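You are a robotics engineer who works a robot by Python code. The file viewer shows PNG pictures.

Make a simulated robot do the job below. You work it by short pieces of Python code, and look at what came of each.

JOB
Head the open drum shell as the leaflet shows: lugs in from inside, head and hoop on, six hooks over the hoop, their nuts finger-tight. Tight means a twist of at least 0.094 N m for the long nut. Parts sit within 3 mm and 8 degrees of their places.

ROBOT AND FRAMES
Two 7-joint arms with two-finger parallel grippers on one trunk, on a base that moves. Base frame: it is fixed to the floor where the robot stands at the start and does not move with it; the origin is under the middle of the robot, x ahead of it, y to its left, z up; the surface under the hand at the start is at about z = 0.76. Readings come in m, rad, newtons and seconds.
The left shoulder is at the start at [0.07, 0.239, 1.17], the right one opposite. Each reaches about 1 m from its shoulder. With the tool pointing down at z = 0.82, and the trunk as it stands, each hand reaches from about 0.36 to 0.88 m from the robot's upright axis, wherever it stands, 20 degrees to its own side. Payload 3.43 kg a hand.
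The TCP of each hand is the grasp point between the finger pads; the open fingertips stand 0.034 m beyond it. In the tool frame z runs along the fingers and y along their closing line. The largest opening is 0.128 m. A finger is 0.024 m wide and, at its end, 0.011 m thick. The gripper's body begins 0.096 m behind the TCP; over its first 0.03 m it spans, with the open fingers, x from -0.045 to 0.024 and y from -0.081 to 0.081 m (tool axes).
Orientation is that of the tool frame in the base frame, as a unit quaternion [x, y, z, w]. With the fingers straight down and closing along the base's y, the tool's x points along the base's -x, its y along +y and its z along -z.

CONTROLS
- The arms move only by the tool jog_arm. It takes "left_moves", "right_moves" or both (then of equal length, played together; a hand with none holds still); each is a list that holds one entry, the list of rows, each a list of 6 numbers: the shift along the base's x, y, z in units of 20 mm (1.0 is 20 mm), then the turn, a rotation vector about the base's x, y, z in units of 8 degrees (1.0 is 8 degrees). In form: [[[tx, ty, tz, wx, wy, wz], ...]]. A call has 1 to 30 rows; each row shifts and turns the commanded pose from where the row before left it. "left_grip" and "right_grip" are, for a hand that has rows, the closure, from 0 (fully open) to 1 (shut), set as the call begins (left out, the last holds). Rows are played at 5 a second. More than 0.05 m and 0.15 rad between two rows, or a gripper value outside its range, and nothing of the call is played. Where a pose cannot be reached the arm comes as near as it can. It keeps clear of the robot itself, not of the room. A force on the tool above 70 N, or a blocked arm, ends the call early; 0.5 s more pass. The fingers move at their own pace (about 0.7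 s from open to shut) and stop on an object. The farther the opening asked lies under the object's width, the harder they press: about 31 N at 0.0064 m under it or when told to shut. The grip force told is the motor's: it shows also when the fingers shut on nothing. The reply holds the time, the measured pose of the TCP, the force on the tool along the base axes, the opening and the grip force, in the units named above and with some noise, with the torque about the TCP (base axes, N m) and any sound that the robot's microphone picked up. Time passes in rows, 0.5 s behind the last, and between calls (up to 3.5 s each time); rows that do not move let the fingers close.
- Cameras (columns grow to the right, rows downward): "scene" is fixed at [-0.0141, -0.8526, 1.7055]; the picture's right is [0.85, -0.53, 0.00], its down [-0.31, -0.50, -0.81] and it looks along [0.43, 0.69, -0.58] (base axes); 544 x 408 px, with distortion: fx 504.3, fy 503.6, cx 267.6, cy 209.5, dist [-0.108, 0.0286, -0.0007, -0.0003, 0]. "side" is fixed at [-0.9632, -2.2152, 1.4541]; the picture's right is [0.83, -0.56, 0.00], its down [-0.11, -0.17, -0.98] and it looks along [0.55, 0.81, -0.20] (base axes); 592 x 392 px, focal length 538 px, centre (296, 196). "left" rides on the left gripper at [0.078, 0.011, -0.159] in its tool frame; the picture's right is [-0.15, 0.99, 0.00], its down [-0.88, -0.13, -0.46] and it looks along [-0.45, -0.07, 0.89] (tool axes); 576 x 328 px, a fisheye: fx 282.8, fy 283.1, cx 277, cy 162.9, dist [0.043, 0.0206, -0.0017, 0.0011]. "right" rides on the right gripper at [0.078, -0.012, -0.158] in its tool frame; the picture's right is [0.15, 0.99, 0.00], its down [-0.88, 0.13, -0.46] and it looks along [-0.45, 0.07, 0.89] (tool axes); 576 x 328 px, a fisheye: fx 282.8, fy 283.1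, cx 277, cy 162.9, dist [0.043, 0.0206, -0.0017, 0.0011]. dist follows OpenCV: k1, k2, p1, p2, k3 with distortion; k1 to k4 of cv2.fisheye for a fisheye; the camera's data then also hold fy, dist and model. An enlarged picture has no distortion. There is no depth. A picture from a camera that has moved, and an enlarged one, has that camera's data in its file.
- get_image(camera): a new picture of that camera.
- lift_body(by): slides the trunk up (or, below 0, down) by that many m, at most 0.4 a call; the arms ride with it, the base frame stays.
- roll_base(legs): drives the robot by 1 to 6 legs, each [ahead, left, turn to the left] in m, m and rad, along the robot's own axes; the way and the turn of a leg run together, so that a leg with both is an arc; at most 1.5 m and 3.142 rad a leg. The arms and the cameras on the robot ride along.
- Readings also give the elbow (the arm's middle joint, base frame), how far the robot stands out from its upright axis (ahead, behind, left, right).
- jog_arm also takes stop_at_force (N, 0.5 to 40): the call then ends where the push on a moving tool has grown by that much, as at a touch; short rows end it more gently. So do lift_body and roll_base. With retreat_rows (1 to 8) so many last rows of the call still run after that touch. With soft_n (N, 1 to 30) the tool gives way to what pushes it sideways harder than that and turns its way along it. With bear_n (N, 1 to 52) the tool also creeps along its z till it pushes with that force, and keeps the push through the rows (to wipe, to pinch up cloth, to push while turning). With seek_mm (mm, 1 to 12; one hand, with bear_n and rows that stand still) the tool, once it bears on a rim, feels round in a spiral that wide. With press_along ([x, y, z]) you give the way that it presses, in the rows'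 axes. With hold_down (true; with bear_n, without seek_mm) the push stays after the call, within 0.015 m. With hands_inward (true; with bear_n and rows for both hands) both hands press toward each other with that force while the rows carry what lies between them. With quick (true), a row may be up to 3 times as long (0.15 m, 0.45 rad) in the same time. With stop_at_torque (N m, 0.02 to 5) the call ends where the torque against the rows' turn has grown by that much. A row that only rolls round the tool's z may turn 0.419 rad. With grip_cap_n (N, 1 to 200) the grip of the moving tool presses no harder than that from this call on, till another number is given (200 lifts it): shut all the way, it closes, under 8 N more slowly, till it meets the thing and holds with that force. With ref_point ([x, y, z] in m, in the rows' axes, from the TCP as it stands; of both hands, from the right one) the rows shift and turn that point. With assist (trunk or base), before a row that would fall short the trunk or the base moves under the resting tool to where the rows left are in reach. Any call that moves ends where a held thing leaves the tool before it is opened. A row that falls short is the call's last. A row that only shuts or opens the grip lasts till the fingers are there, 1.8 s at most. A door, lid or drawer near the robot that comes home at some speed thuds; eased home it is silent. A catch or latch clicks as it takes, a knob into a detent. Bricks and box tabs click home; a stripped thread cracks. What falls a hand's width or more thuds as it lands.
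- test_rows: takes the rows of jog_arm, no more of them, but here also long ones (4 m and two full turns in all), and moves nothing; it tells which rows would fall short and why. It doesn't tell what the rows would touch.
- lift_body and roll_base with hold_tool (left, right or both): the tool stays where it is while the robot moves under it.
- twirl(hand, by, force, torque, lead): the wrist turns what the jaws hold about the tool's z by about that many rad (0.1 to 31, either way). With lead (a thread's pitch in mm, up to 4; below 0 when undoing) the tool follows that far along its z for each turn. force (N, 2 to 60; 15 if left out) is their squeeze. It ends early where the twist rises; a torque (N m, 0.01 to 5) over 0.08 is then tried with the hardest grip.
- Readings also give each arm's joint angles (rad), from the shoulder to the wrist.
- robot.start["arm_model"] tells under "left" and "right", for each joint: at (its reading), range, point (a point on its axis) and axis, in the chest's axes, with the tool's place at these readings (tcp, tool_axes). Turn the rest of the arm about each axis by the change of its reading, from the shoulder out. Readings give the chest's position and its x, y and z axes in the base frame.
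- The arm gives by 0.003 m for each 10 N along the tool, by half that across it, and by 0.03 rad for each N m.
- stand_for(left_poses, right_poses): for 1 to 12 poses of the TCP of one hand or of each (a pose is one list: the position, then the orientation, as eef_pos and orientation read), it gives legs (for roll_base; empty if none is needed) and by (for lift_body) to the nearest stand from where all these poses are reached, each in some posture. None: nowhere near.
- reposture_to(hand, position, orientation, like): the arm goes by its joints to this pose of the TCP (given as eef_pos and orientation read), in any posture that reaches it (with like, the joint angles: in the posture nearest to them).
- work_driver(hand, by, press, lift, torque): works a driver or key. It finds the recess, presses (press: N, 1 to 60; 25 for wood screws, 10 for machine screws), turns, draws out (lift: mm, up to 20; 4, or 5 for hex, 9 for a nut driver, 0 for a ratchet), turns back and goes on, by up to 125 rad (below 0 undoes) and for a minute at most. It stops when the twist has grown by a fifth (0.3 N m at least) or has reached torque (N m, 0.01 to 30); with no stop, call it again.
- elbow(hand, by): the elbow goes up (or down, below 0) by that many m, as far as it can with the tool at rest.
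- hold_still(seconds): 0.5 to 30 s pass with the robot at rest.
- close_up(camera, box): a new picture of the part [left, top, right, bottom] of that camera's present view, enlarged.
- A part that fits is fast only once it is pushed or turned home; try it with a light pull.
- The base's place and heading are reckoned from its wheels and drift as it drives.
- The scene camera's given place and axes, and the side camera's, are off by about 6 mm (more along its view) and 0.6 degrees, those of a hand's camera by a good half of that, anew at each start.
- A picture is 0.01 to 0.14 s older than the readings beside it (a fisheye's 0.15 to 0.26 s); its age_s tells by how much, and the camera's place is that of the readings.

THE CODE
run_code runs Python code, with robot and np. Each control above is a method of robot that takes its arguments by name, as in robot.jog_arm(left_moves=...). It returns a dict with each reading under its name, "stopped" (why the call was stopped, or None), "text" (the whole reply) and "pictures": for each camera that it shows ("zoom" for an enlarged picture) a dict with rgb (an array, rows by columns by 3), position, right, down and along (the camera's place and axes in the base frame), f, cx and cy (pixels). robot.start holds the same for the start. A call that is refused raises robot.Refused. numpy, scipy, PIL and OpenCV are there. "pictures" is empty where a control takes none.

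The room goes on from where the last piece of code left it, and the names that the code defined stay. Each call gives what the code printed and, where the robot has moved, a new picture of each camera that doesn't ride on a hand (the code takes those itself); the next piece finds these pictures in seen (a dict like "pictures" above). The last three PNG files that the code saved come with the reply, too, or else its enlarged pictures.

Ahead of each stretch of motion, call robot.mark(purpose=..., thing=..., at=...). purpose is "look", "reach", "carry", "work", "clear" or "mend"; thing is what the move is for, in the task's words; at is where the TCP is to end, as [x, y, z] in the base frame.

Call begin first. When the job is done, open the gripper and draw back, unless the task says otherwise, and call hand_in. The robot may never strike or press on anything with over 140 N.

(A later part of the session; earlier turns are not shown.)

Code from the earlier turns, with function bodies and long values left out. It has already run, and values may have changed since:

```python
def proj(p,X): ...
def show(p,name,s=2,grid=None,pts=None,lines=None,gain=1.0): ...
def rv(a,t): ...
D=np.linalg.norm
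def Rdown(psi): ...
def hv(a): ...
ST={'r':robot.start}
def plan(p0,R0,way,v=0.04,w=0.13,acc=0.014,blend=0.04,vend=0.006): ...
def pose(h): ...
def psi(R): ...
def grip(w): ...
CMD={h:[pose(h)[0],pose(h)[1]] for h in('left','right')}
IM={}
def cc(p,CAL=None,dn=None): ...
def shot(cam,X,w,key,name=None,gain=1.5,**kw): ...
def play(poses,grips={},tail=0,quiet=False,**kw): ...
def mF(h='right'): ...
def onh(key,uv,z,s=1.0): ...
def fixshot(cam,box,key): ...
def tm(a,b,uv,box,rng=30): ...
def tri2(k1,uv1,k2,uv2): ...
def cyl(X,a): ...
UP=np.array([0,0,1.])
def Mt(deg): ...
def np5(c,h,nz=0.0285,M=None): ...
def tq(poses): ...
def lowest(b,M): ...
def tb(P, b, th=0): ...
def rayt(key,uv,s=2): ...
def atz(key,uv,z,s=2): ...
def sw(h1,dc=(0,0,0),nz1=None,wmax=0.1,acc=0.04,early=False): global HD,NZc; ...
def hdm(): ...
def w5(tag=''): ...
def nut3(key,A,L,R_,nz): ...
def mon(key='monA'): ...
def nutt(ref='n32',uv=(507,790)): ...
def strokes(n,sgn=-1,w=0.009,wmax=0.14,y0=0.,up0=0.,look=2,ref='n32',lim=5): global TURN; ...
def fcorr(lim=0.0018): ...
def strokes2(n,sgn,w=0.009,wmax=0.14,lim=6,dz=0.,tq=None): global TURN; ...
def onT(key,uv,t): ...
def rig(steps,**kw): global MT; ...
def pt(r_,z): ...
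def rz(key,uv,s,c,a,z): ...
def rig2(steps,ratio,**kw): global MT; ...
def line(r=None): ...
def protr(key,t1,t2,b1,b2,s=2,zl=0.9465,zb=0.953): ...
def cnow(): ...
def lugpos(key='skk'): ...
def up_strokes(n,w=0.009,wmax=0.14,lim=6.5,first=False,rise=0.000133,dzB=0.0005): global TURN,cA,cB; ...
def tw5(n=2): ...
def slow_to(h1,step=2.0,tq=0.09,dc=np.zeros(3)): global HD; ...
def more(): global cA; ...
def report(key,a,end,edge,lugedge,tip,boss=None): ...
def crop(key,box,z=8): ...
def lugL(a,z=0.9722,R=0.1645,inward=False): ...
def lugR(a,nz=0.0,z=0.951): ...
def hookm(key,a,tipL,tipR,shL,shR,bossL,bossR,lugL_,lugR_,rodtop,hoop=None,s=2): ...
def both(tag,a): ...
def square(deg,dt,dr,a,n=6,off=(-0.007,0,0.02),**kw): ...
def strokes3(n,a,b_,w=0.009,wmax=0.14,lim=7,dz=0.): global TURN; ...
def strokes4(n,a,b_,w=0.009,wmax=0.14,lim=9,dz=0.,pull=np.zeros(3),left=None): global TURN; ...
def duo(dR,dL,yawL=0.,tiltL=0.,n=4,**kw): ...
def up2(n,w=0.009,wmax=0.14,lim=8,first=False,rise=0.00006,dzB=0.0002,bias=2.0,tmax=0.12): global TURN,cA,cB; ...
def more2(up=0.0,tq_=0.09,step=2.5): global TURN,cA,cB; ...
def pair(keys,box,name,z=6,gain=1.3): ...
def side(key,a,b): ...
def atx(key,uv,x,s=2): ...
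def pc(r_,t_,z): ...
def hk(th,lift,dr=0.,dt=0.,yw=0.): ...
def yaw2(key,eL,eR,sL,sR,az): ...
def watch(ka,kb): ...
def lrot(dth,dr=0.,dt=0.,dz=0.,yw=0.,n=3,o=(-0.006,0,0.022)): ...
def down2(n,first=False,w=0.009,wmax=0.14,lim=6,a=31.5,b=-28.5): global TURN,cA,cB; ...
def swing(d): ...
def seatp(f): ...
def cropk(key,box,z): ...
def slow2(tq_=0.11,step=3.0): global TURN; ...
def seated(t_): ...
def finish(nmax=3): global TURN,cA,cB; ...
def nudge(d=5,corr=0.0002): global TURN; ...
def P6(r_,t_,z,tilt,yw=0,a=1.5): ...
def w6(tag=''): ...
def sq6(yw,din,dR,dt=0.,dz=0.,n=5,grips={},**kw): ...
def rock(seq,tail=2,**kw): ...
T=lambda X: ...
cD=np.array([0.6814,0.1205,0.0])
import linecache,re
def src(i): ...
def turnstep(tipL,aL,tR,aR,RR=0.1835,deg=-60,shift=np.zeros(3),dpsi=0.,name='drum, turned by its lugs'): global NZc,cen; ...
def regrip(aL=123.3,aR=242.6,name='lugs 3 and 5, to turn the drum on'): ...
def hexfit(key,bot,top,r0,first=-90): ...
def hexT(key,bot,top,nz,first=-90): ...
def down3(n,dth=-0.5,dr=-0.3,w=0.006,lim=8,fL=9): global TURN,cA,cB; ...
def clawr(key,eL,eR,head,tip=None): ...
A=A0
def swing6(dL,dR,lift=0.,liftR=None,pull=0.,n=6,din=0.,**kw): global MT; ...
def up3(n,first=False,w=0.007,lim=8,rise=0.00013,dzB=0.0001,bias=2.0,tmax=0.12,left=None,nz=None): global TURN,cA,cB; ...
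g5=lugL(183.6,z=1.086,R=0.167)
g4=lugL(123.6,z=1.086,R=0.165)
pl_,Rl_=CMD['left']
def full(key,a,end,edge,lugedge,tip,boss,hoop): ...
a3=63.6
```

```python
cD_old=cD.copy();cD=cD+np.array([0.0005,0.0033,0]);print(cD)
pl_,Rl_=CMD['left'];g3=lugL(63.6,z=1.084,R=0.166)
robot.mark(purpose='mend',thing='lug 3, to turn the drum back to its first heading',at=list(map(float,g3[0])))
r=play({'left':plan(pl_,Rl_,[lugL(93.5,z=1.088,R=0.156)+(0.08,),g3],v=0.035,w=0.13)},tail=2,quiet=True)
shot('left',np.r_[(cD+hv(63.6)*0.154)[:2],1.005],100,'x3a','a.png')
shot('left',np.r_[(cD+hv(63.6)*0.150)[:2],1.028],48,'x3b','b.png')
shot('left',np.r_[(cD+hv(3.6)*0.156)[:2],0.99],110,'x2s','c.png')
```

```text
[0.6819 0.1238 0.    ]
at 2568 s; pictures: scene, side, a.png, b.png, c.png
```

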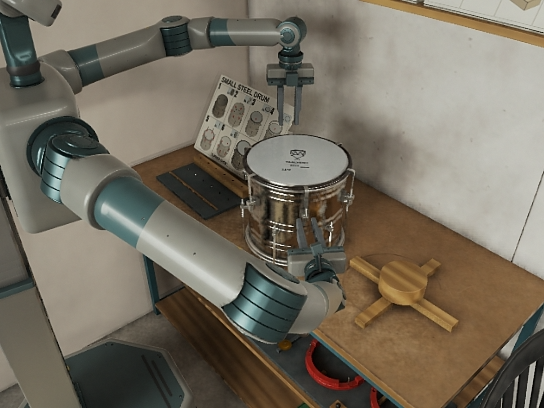

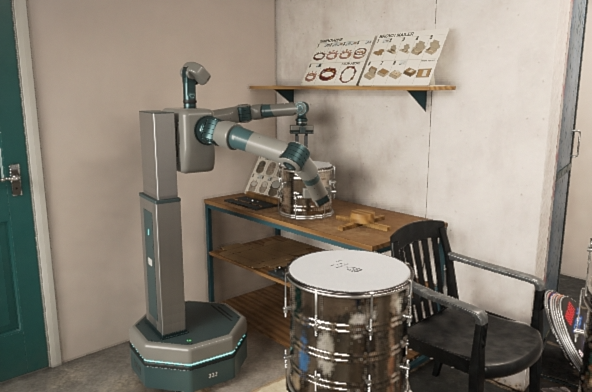

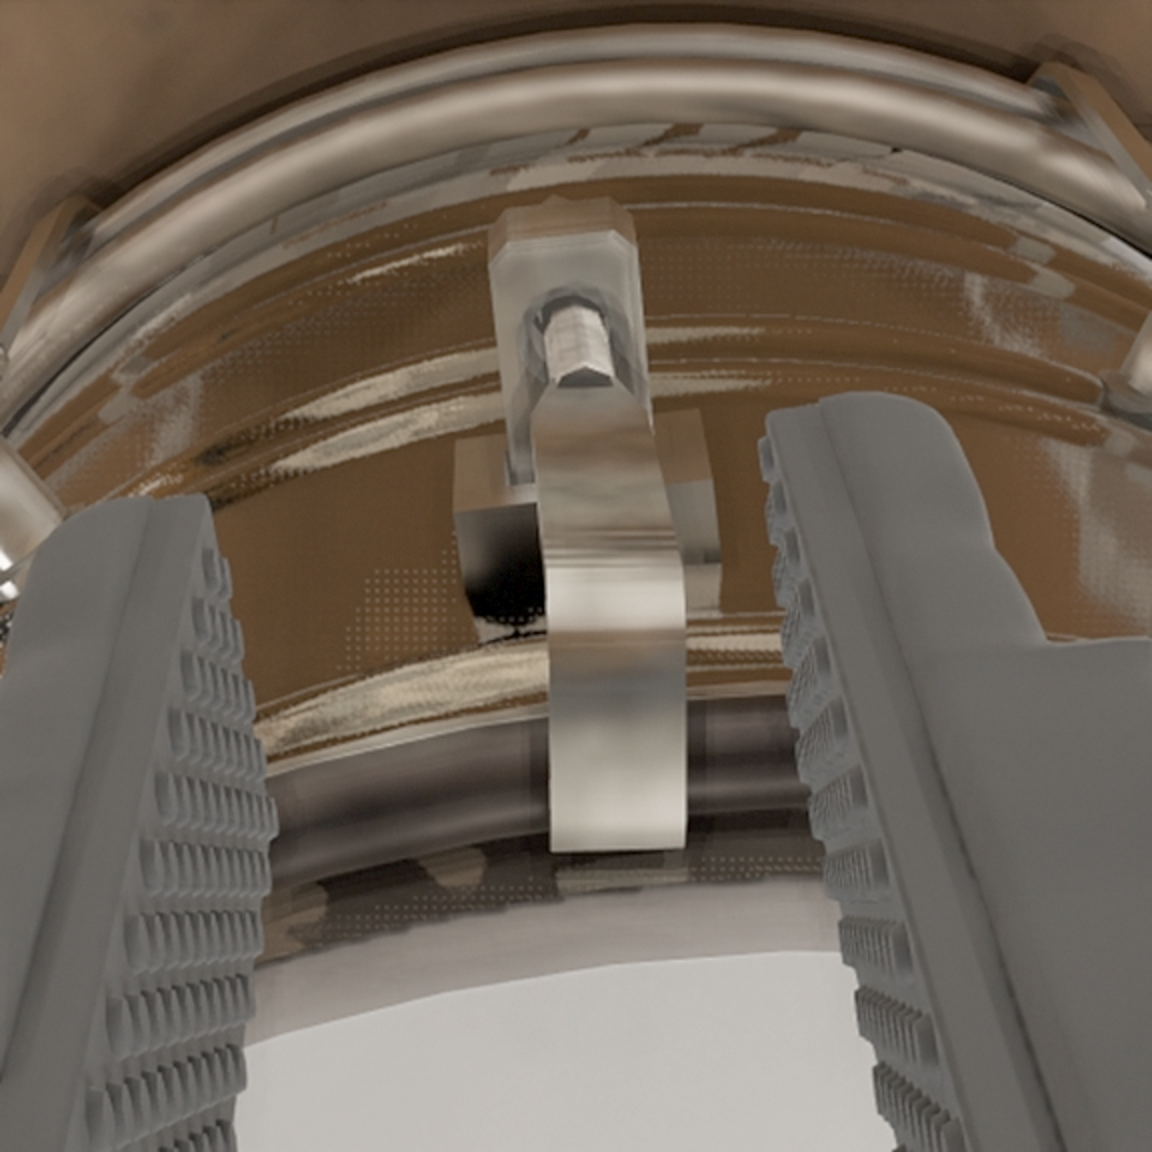

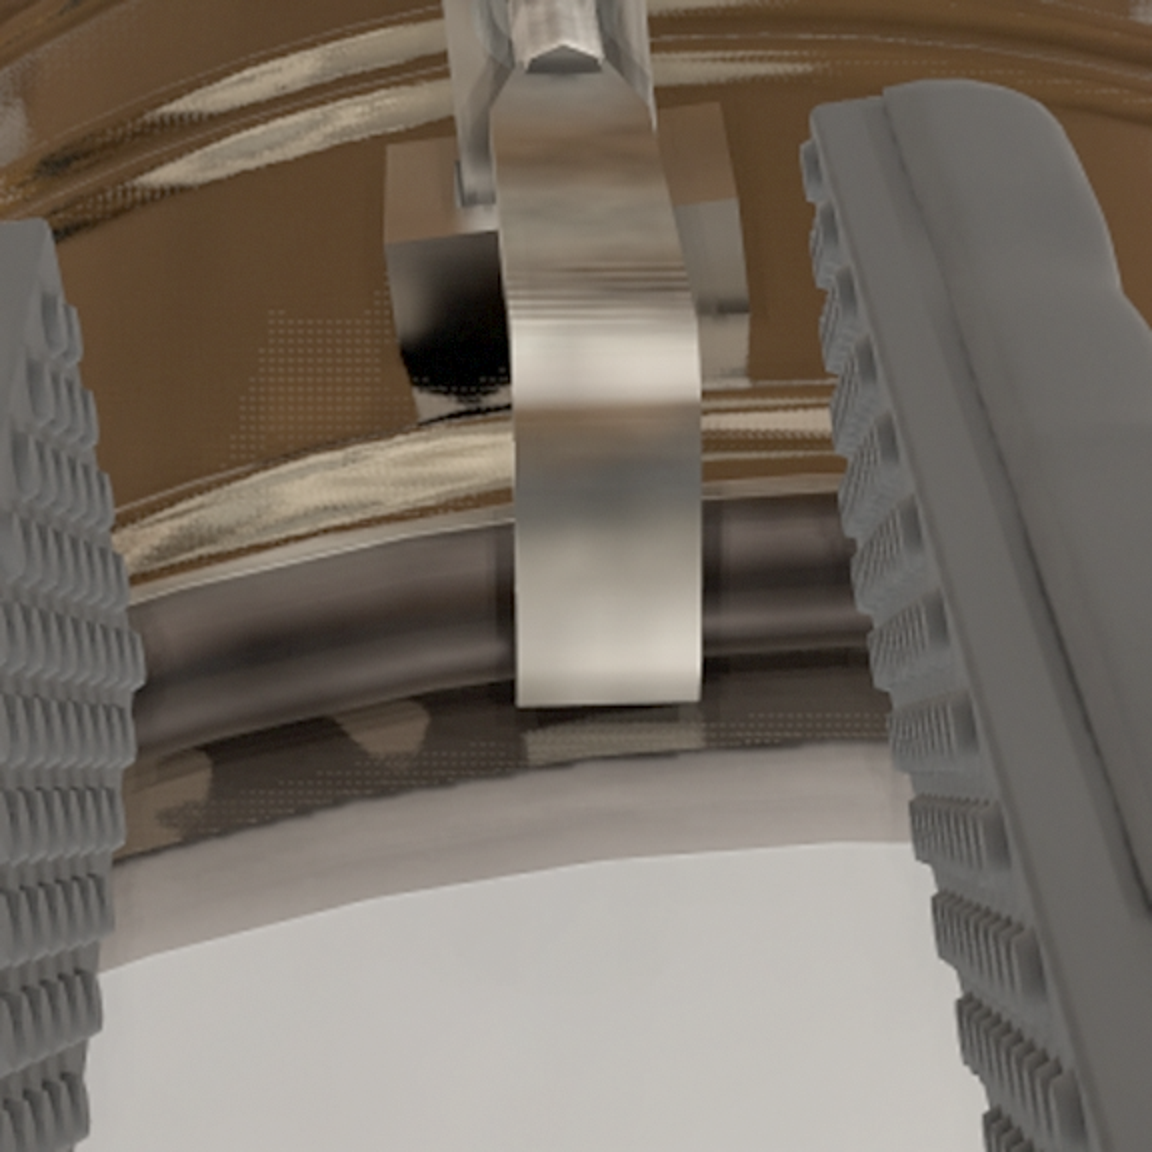

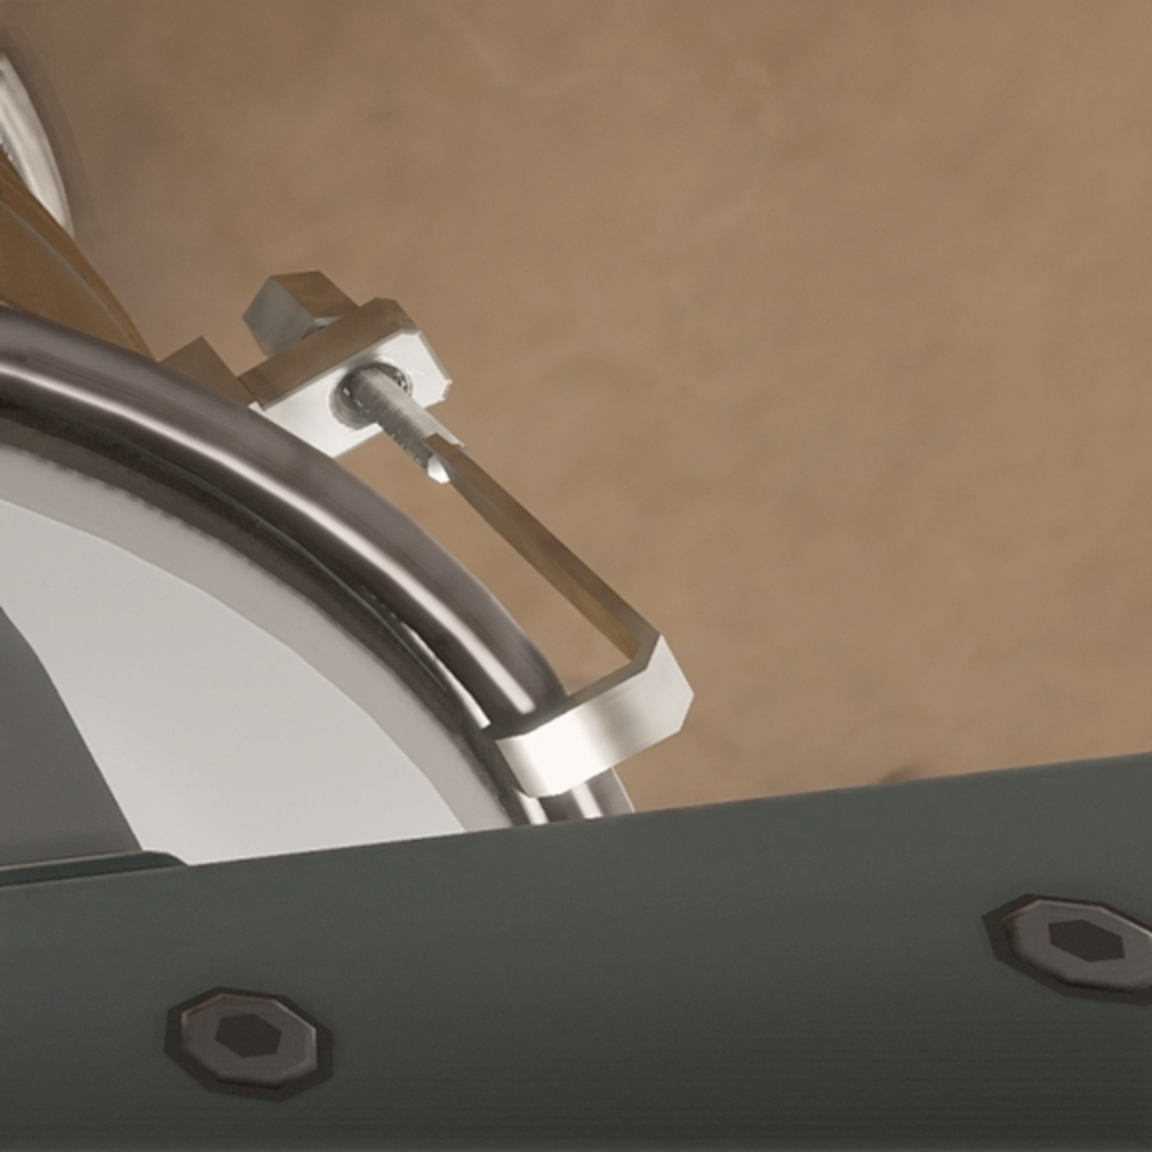

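```python
full('x3a',63.6,[(551,853),(685,848)],[(686,630),(686,820)],[(510,482),(490,262)],[(507,243),(614,230)],[(455,514),(712,479)],(690,698))
def ang(key,a,b,z): 
    P,Q=onh(key,a,z,2),onh(key,b,z,2);return np.degrees(np.arctan2(*(Q-P)[[1,0]]))
print('boss normal',ang('x3b',(388,246),(738,197),0.953)+90)
print('end',ang('x3b',(517,706),(699,700),1.0278)+90,'sides',ang('x3b',(517,660),(514,420),1.031),ang('x3b',(701,660),(700,410),1.031))
print('strap: shoulder mid',cyl((onh('x3b',(506,305),1.027,2)+onh('x3b',(693,297),1.027,2))/2,63.6),'low',cyl((onh('x3b',(493,108),0.978,2)+onh('x3b',(654,112),0.978,2))/2,63.6),'rod top',cyl(onh('x3b',(563,62),0.9715,2),63.6))
a2=3.6
for n_,uv,z in[('end CCW',(496,740),1.0278),('end CW',(530,796),1.0278),('sh CCW',(647,668),1.031),('sh CW',(680,731),1.031),('lug at boss CCW',(262,410),0.9475),('lug side out',(402,334),0.9485),('tip CCW',(419,331),0.9485),('tip CW',(452,384),0.9485),('hole',(371,394),0.948)]:
    print(n_,cyl(onh('x2s',uv,z,2),a2))
```

```text
-- x3a boss r 143.9 t -0.6 z 953.0 face normal 64.0 hoop r 150.4 t -7.8 z 1021.0
x3a width 10.0 ang 63.1 R 141.8 yaw(ccw) -4.9
  side edge yaw -6.1
  claw end r 141.8 t -1.2 z 1027.8
  lug yaw -2.7  at boss r 144.5 t 6.3 z 947.5 tip r 167.8 t -1.5 z 948.5 stands out 23.3
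boss normal 64.19909504621398
end 57.995442905729995 sides 56.99961610236797 57.65921302151015
strap: shoulder mid r 164.6 t -3.4 z 1027.0 low r 159.7 t -2.7 z 978.0 rod top r 160.9 t -2.4 z 971.5
end CCW r 140.3 t 10.0 z 1027.8
end CW r 140.0 t 0.5 z 1027.8
sh CCW r 156.9 t 11.8 z 1031.0
sh CW r 156.5 t 1.8 z 1031.0
lug at boss CCW r 143.7 t 8.8 z 947.5
lug side out r 164.6 t 8.3 z 948.5
tip CCW r 166.7 t 7.3 z 948.5
tip CW r 166.7 t -3.1 z 948.5
hole r 157.0 t 2.0 z 948.0
at 2568 s; pictures: none, as the robot has not moved
```

```python
a3=63.6;k=IM['x3a'];p,R=CMD['left']
X=(onh('x3a',(507,243),0.9485,2)+onh('x3a',(614,230),0.9485,2))/2
d=X-hv(61)*0.0016-k['tcp'];pn=p+d;pn[2]=0.9718;Rn=Rdown(61.0-180+psi(R)-psi(k['R']))
print((d*1e3).round(1),cyl(pn,a3),psi(Rn),psi(k['R']))
PL=plan(p,R,[(pn+UP*0.05+hv(a3)*0.002,Rn,0.02),(pn,Rn)],v=0.022)
robot.mark(purpose='mend',thing='lug 3, to square its hook',at=list(map(float,pn)))
r=play({'left':PL},{'left':grip(0.026)},tail=1)
BXG=[226,100,346,260]
fixshot('left',BXG,'g3a');show(cc(IM['g3a']),'a.png',s=2,gain=1.5)
BX3=[int(round(v)) for v in (lambda uv:(uv[0]-12,uv[1]-10,uv[0]+12,uv[1]+8))(proj(cc(IM['mA7']['raw']),np.r_[(cD+hv(a3)*0.148)[:2],1.028])[0])]
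fixshot('scene',BX3,'g3s');show(cc(IM['g3s']),'b.png',s=2,gain=1.4)
```

```text
[   3.1   -3.8 -133.5] r 164.0 t -4.5 z 971.8 -119.56017006250029 -115.83982993749972
l t 2570.3 p [0.7573 0.272  0.9707] psi -118.9 F [-0.3, 0.2, -1.0] T [0.01, -0.02, 0.0] w 0.0262 0.1 err [-1.5  3.3 -1.1] [0.2 0.5 0.6] rows 8
  >> stops so far: 1
at 2570 s; pictures: scene, side, a.png, b.png
```

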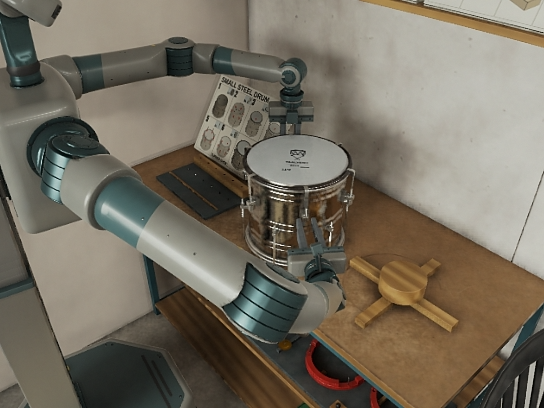

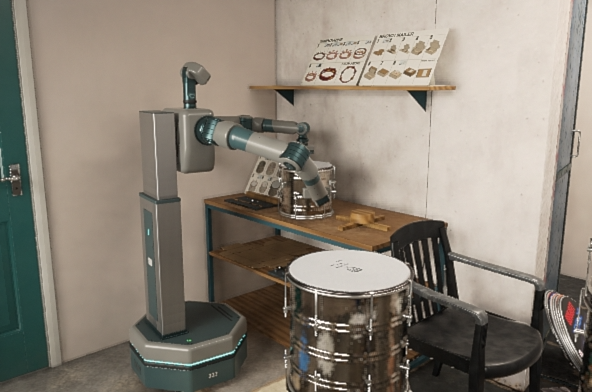

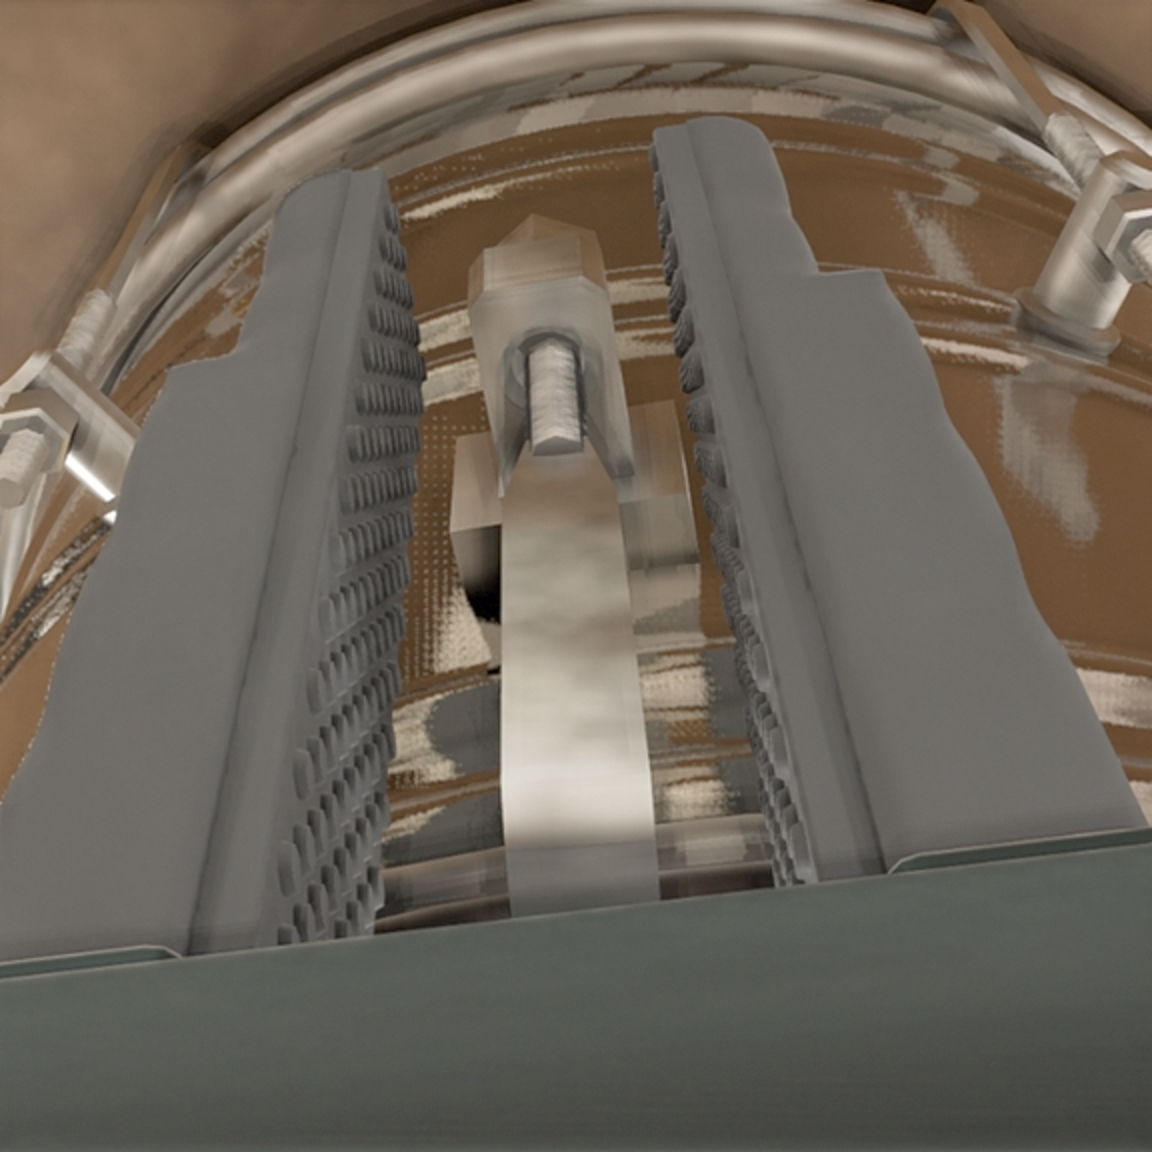

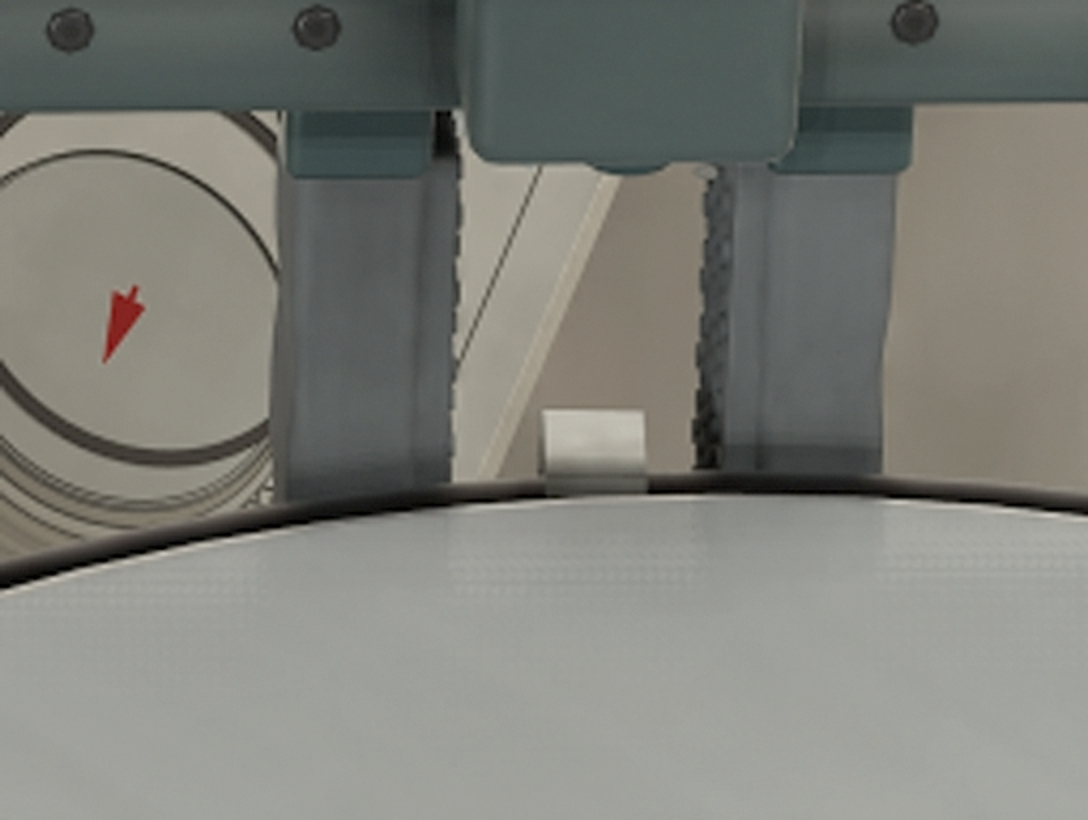

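```python
t1,t2=atz('g3a',(485,292),0.0225),atz('g3a',(583,275),0.0225);b1,b2=atz('g3a',(450,532),0.018),atz('g3a',(686,492),0.018);e1=atz('g3a',(634,474),0.0235)
print((t1*1e3).round(1),(t2*1e3).round(1),(b1*1e3).round(1),(b2*1e3).round(1),(e1*1e3).round(1))
p,R=CMD['left'];yl=(t1[1]+t2[1])/2;xl=(t1[0]+t2[0])/2
pn=p+R[:,1]*yl+R[:,0]*(xl-0.0022)
o3,t3=hv(a3),hv(a3+90)
def w3(tag):
    r=ST['r'];F=mF('left');pl,Rl=pose('left');g=Rl@np.array([-0.023,0,0.028]);Tz=(np.array(r['left_ft_torque'])-np.cross(g,F))[2]
    print(tag,'t %.1f out %.1f tan %.1f z %.1f Tz(pivot) %.2f w %.4f psi %.1f'%(r['clock'],F@o3,F@t3,F[2],Tz,r['left_gripper_width'],psi(Rl)),r['stopped'] or '');return Tz
def tw3(deg,dt=0.,n=4,**kw):
    p,R=CMD['left'];o=np.array([-0.023,0,0.028]);g=p+R@o;P=[]
    for f in np.linspace(0,1,n+1)[1:]:
        Rn=rv(UP,np.radians(deg*f))@R;P.append((g+t3*dt*1e-3*f-Rn@o,Rn))
    r=play({'left':P},quiet=True,tail=2,**kw);return w3('twist %.1f'%deg)
r=play({'left':[(pn,R)]*2},{'left':grip(0.019)},quiet=True)
r=play({'left':[(pn,R)]*2},{'left':1.0},quiet=True);w3('shut')
fixshot('left',BXG,'g3b');fixshot('scene',BX3,'g3t')
if 0.0125<r['left_gripper_width']<0.0145 and D(mF('left'))<7:
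    tw3(4.5)
fixshot('left',BXG,'g3c');fixshot('scene',BX3,'g3u')
pair(['g3a','g3b','g3c'],(200,90,370,470),'a.png',z=3,gain=1.5);pair(['g3s','g3t','g3u'],(250,190,345,260),'b.png',z=6,gain=1.3)
```

```text
[ 1.2 -5.  22.5] [ 1.5  4.9 22.5] [-22.9 -12.3  18. ] [-21.8  12.3  18. ] [-21.9   7.2  23.5]
shut t 2571.8 out 0.2 tan -0.5 z 0.2 Tz(pivot) -0.00 w 0.0134 psi -119.0 
twist 4.5 t 2573.3 out 0.5 tan -2.7 z 0.5 Tz(pivot) -0.19 w 0.0134 psi -114.8
at 2573 s; pictures: scene, side, a.png, b.png
```

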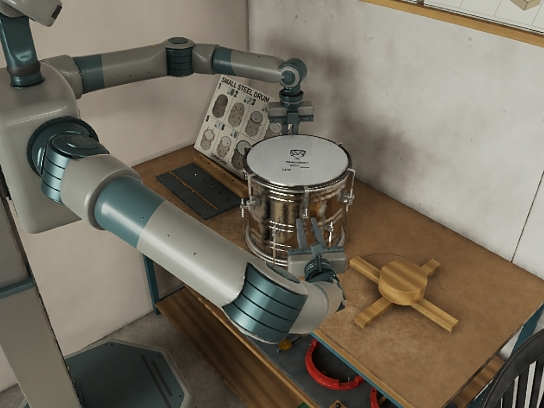

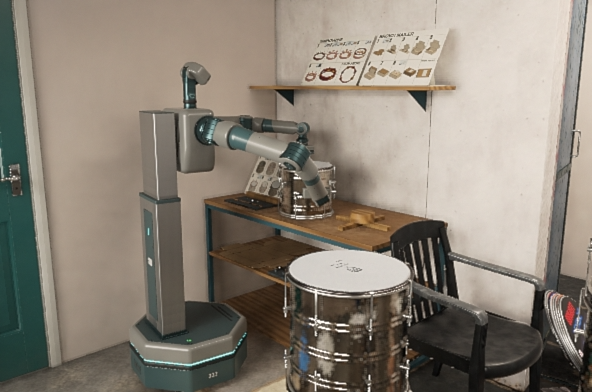

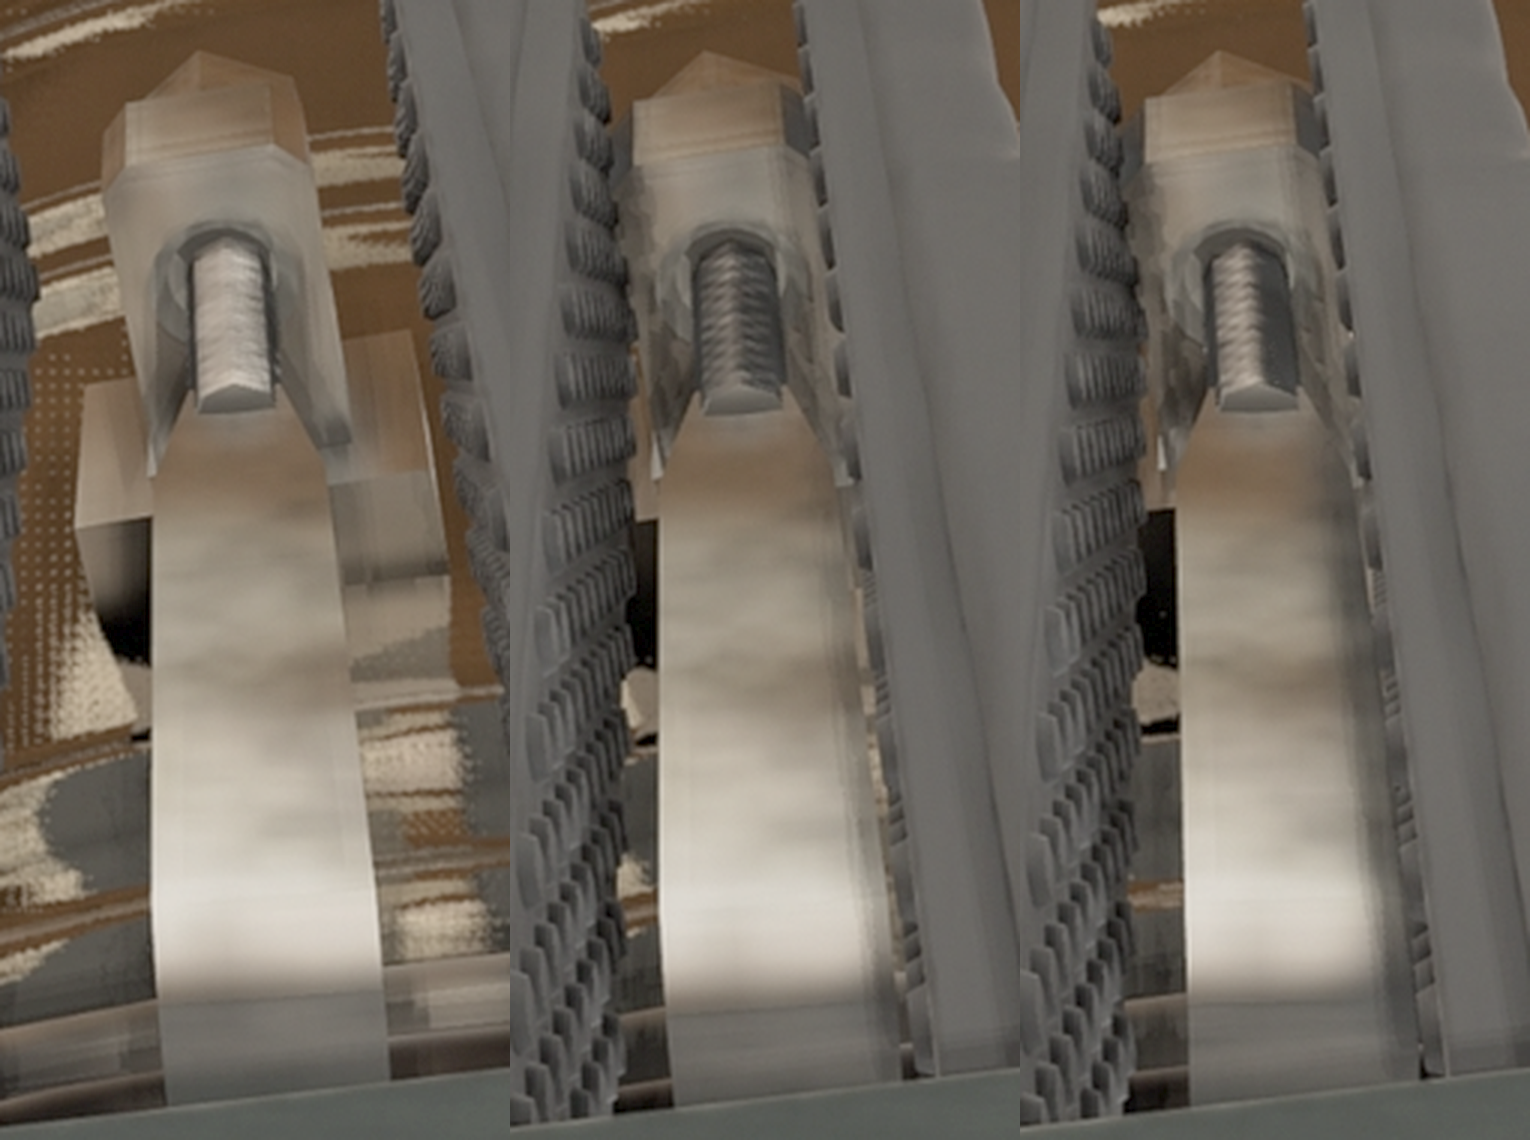

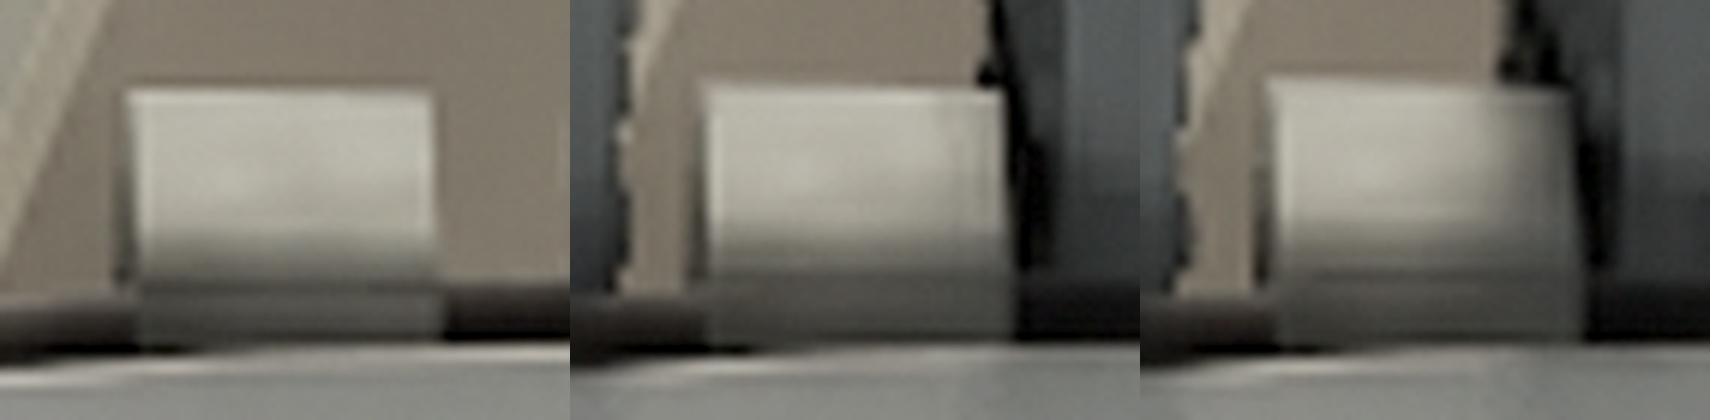

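```python
pair(['g3b','g3c'],(228,100,312,240),'a.png',z=9,gain=1.7)
for n_,uv,bx in[('nut corner',(533,225),(-40,-20,40,10)),('lug tip',(535,285),(-56,-16,56,16)),('hole',(552,345),(-44,-24,44,16)),('rod top',(556,445),(-34,-16,34,16)),('strap low L',(505,500),(-14,-40,20,40)),('strap top L',(508,830),(-16,-50,24,60))]:
    print(n_,tm('g3b','g3c',uv,bx,rng=12))
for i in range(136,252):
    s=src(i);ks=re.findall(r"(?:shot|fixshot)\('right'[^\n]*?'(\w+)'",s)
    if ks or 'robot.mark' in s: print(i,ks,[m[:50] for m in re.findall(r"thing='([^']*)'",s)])
```

```text
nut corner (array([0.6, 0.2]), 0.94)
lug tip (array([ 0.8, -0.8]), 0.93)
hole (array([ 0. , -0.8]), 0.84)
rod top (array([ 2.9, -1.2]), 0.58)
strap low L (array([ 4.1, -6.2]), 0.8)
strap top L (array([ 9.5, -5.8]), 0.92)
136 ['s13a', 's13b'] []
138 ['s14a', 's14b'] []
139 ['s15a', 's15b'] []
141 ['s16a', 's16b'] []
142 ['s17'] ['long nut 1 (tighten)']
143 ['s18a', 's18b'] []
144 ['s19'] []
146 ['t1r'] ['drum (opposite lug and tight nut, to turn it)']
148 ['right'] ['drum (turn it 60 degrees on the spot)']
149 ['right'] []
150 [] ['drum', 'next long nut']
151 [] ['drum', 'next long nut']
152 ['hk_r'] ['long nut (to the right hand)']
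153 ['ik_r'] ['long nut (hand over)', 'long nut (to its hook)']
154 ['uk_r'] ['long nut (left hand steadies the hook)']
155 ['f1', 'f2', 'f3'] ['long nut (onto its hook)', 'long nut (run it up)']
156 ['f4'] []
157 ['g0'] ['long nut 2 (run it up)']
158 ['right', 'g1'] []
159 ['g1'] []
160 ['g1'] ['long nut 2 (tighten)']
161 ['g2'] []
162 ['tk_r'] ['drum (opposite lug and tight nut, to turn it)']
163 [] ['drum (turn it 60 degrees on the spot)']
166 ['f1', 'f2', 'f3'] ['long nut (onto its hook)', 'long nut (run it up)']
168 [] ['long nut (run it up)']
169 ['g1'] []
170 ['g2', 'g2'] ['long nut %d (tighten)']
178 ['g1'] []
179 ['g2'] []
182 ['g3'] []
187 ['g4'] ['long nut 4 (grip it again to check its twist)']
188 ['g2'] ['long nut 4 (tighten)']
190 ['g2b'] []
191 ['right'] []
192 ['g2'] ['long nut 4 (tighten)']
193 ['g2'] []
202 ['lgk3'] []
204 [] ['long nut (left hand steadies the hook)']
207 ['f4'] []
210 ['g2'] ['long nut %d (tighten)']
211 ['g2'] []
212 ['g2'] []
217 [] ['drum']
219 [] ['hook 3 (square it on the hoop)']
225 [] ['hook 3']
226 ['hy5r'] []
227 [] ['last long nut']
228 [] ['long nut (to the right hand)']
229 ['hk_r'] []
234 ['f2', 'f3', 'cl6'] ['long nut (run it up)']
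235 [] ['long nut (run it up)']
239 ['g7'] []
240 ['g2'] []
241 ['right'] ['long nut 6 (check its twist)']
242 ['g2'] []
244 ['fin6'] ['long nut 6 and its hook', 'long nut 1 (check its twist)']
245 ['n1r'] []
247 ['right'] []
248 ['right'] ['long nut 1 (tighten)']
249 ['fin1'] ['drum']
at 2573 s; pictures: a.png
```

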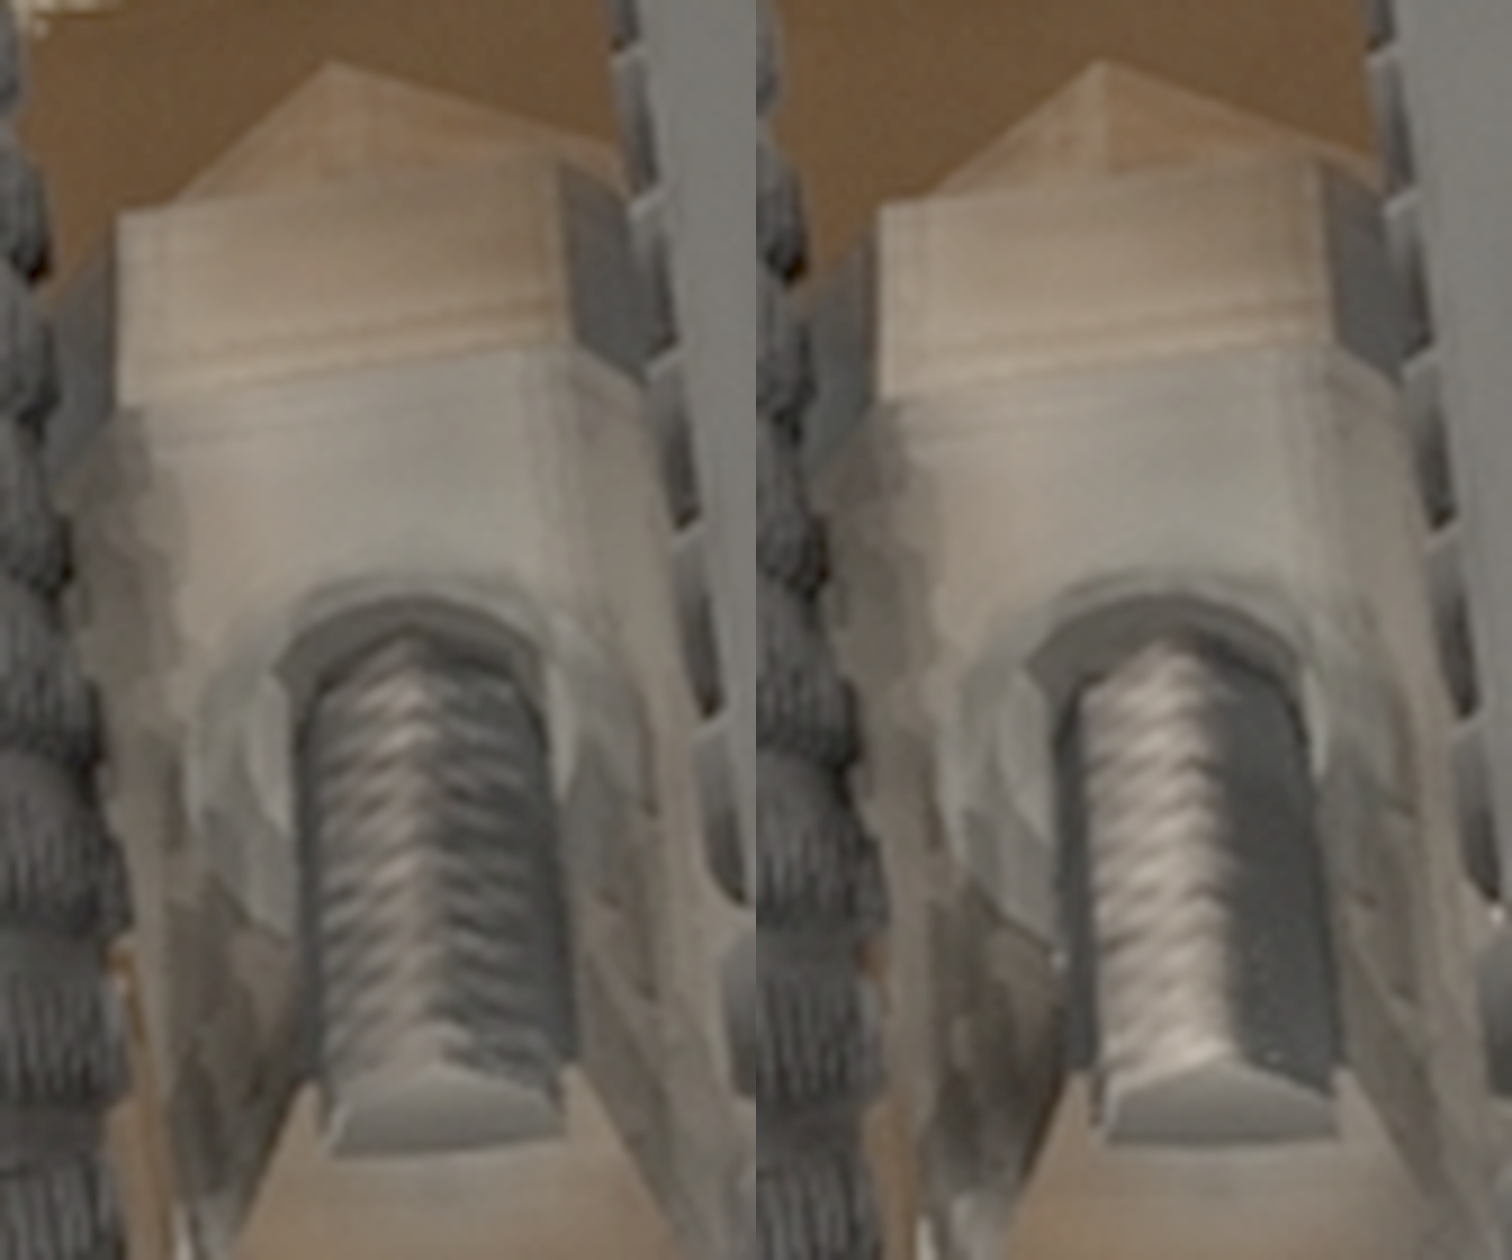

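```python
p,R=CMD['left'];S=p+R@np.array([-0.0068,0.0017,-0.044])-t3*0.0004;Rn=rv(UP,np.radians(-6.0))@R
pn=S-Rn@np.array([-0.007,0,0.020]);print(cyl(pn,a3),psi(Rn))
robot.mark(purpose='mend',thing='hook 3, to square it',at=list(map(float,pn)))
r=play({'left':[(p,R)]*2+plan(p,R,[(pn,Rn)],v=0.02)},{'left':grip(0.021)},tail=2,quiet=True);w3('up')
BXH=[230,92,340,212]
fixshot('left',BXH,'k3a');show(cc(IM['k3a']),'a.png',s=2,gain=1.6)
```

```text
r 163.4 t -5.4 z 1035.8 -121.0601700625003
up t 2575.6 out 0.0 tan -0.3 z 0.2 Tz(pivot) -0.02 w 0.0213 psi -120.6
at 2576 s; pictures: scene, side, a.png
```

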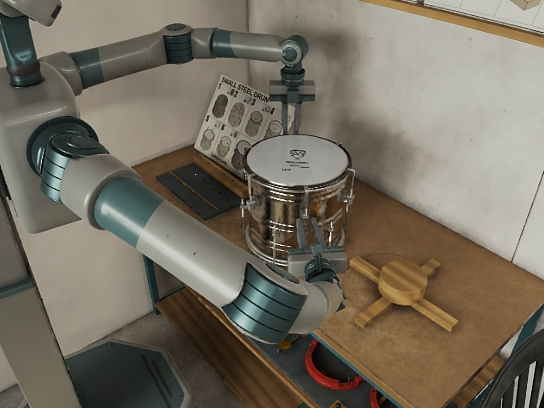

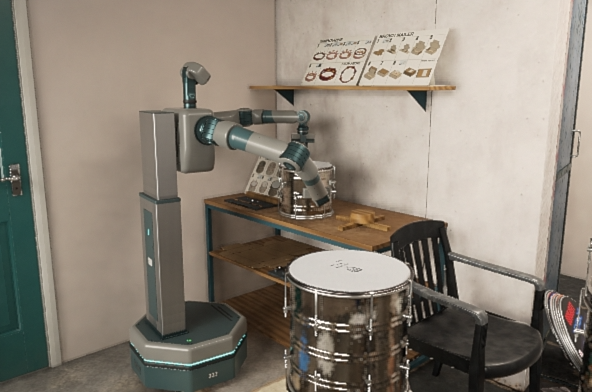

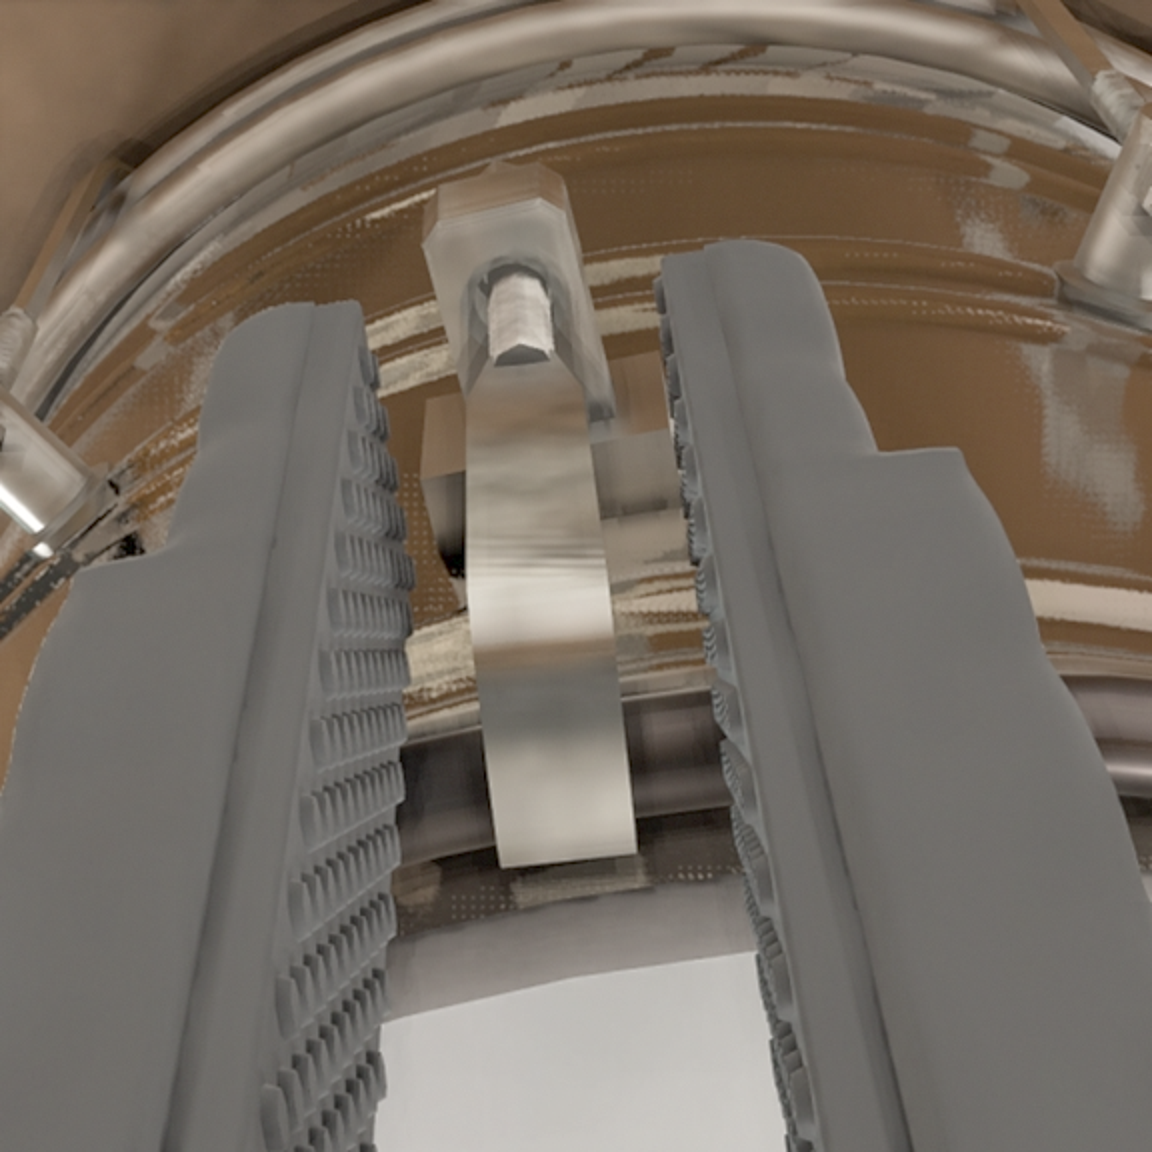

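```python
full('k3a',63.6,[(500,867),(637,853)],[(615,650),(635,830)],[(613,410),(570,215)],[(441,217),(543,197)],[(421,481),(665,430)],(622,700))
for nme,uv,z in[('shL',(471,645),0.0075),('shR',(614,635),0.0075),('endL',(500,867),0.0095),('endR',(637,853),0.0095),('low L',(466,400),0.057),('low R',(583,390),0.057),('hoop',(622,700),0.015),('hoop L',(410,740),0.015),('hoop R',(710,686),0.015),('nut corner',(497,161),0.114)]:
    print(nme,(atz('k3a',uv,z)*1e3).round(1))
```

```text
-- k3a boss r 142.2 t -0.0 z 953.0 face normal 63.9 hoop r 149.4 t -6.9 z 1021.0
k3a width 10.0 ang 63.2 R 141.0 yaw(ccw) -5.1
  side edge yaw -5.7
  claw end r 141.0 t -1.0 z 1027.8
  lug yaw 0.1  at boss r 143.3 t -7.4 z 947.5 tip r 166.2 t -0.3 z 948.5 stands out 23.0
shL [-5.5 -5.4  7.5]
shR [-6.2  4.5  7.5]
endL [-24.8  -6.3   9.5]
endR [-25.1   3.9   9.5]
low L [-6.1 -6.3 57. ]
low R [-6.7  3.8 57. ]
hoop [-15.3   4.2  15. ]
hoop L [-16.2 -11.7  15. ]
hoop R [-15.1  10.8  15. ]
nut corner [ -1.7  -2.8 114. ]
at 2576 s; pictures: none, as the robot has not moved
```

```python
p,R=CMD['left'];pn=p+R[:,1]*(-0.0009);o=np.array([-0.023,0,0.009]);g=pn+R@o
def Pk(deg): Rn=rv(UP,np.radians(deg))@R;return (g-Rn@o,Rn)
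r=play({'left':[Pk(0)]*2+[Pk(0.5)]},{'left':1.0},quiet=True);w3('shut')
fixshot('left',BXH,'k3b')
if 0.008<r['left_gripper_width']<0.0105 and D(mF('left'))<8:
    r=play({'left':[Pk(d) for d in(1.5,3,4.5,5.7,6.3)]},quiet=True,tail=2);w3('turned')
fixshot('left',BXH,'k3c');fixshot('scene',BX3,'g3v')
pair(['k3a','k3b','k3c'],(190,60,350,460),'a.png',z=3,gain=1.6);pair(['g3s','g3u','g3v'],(250,190,345,260),'b.png',z=6,gain=1.3)
```

```text
shut t 2576.8 out 1.0 tan -5.3 z -0.1 Tz(pivot) -0.29 w 0.0092 psi -120.4 
turned t 2578.3 out 0.3 tan -5.2 z 0.1 Tz(pivot) -0.33 w 0.0095 psi -115.1
at 2578 s; pictures: scene, side, a.png, b.png
```

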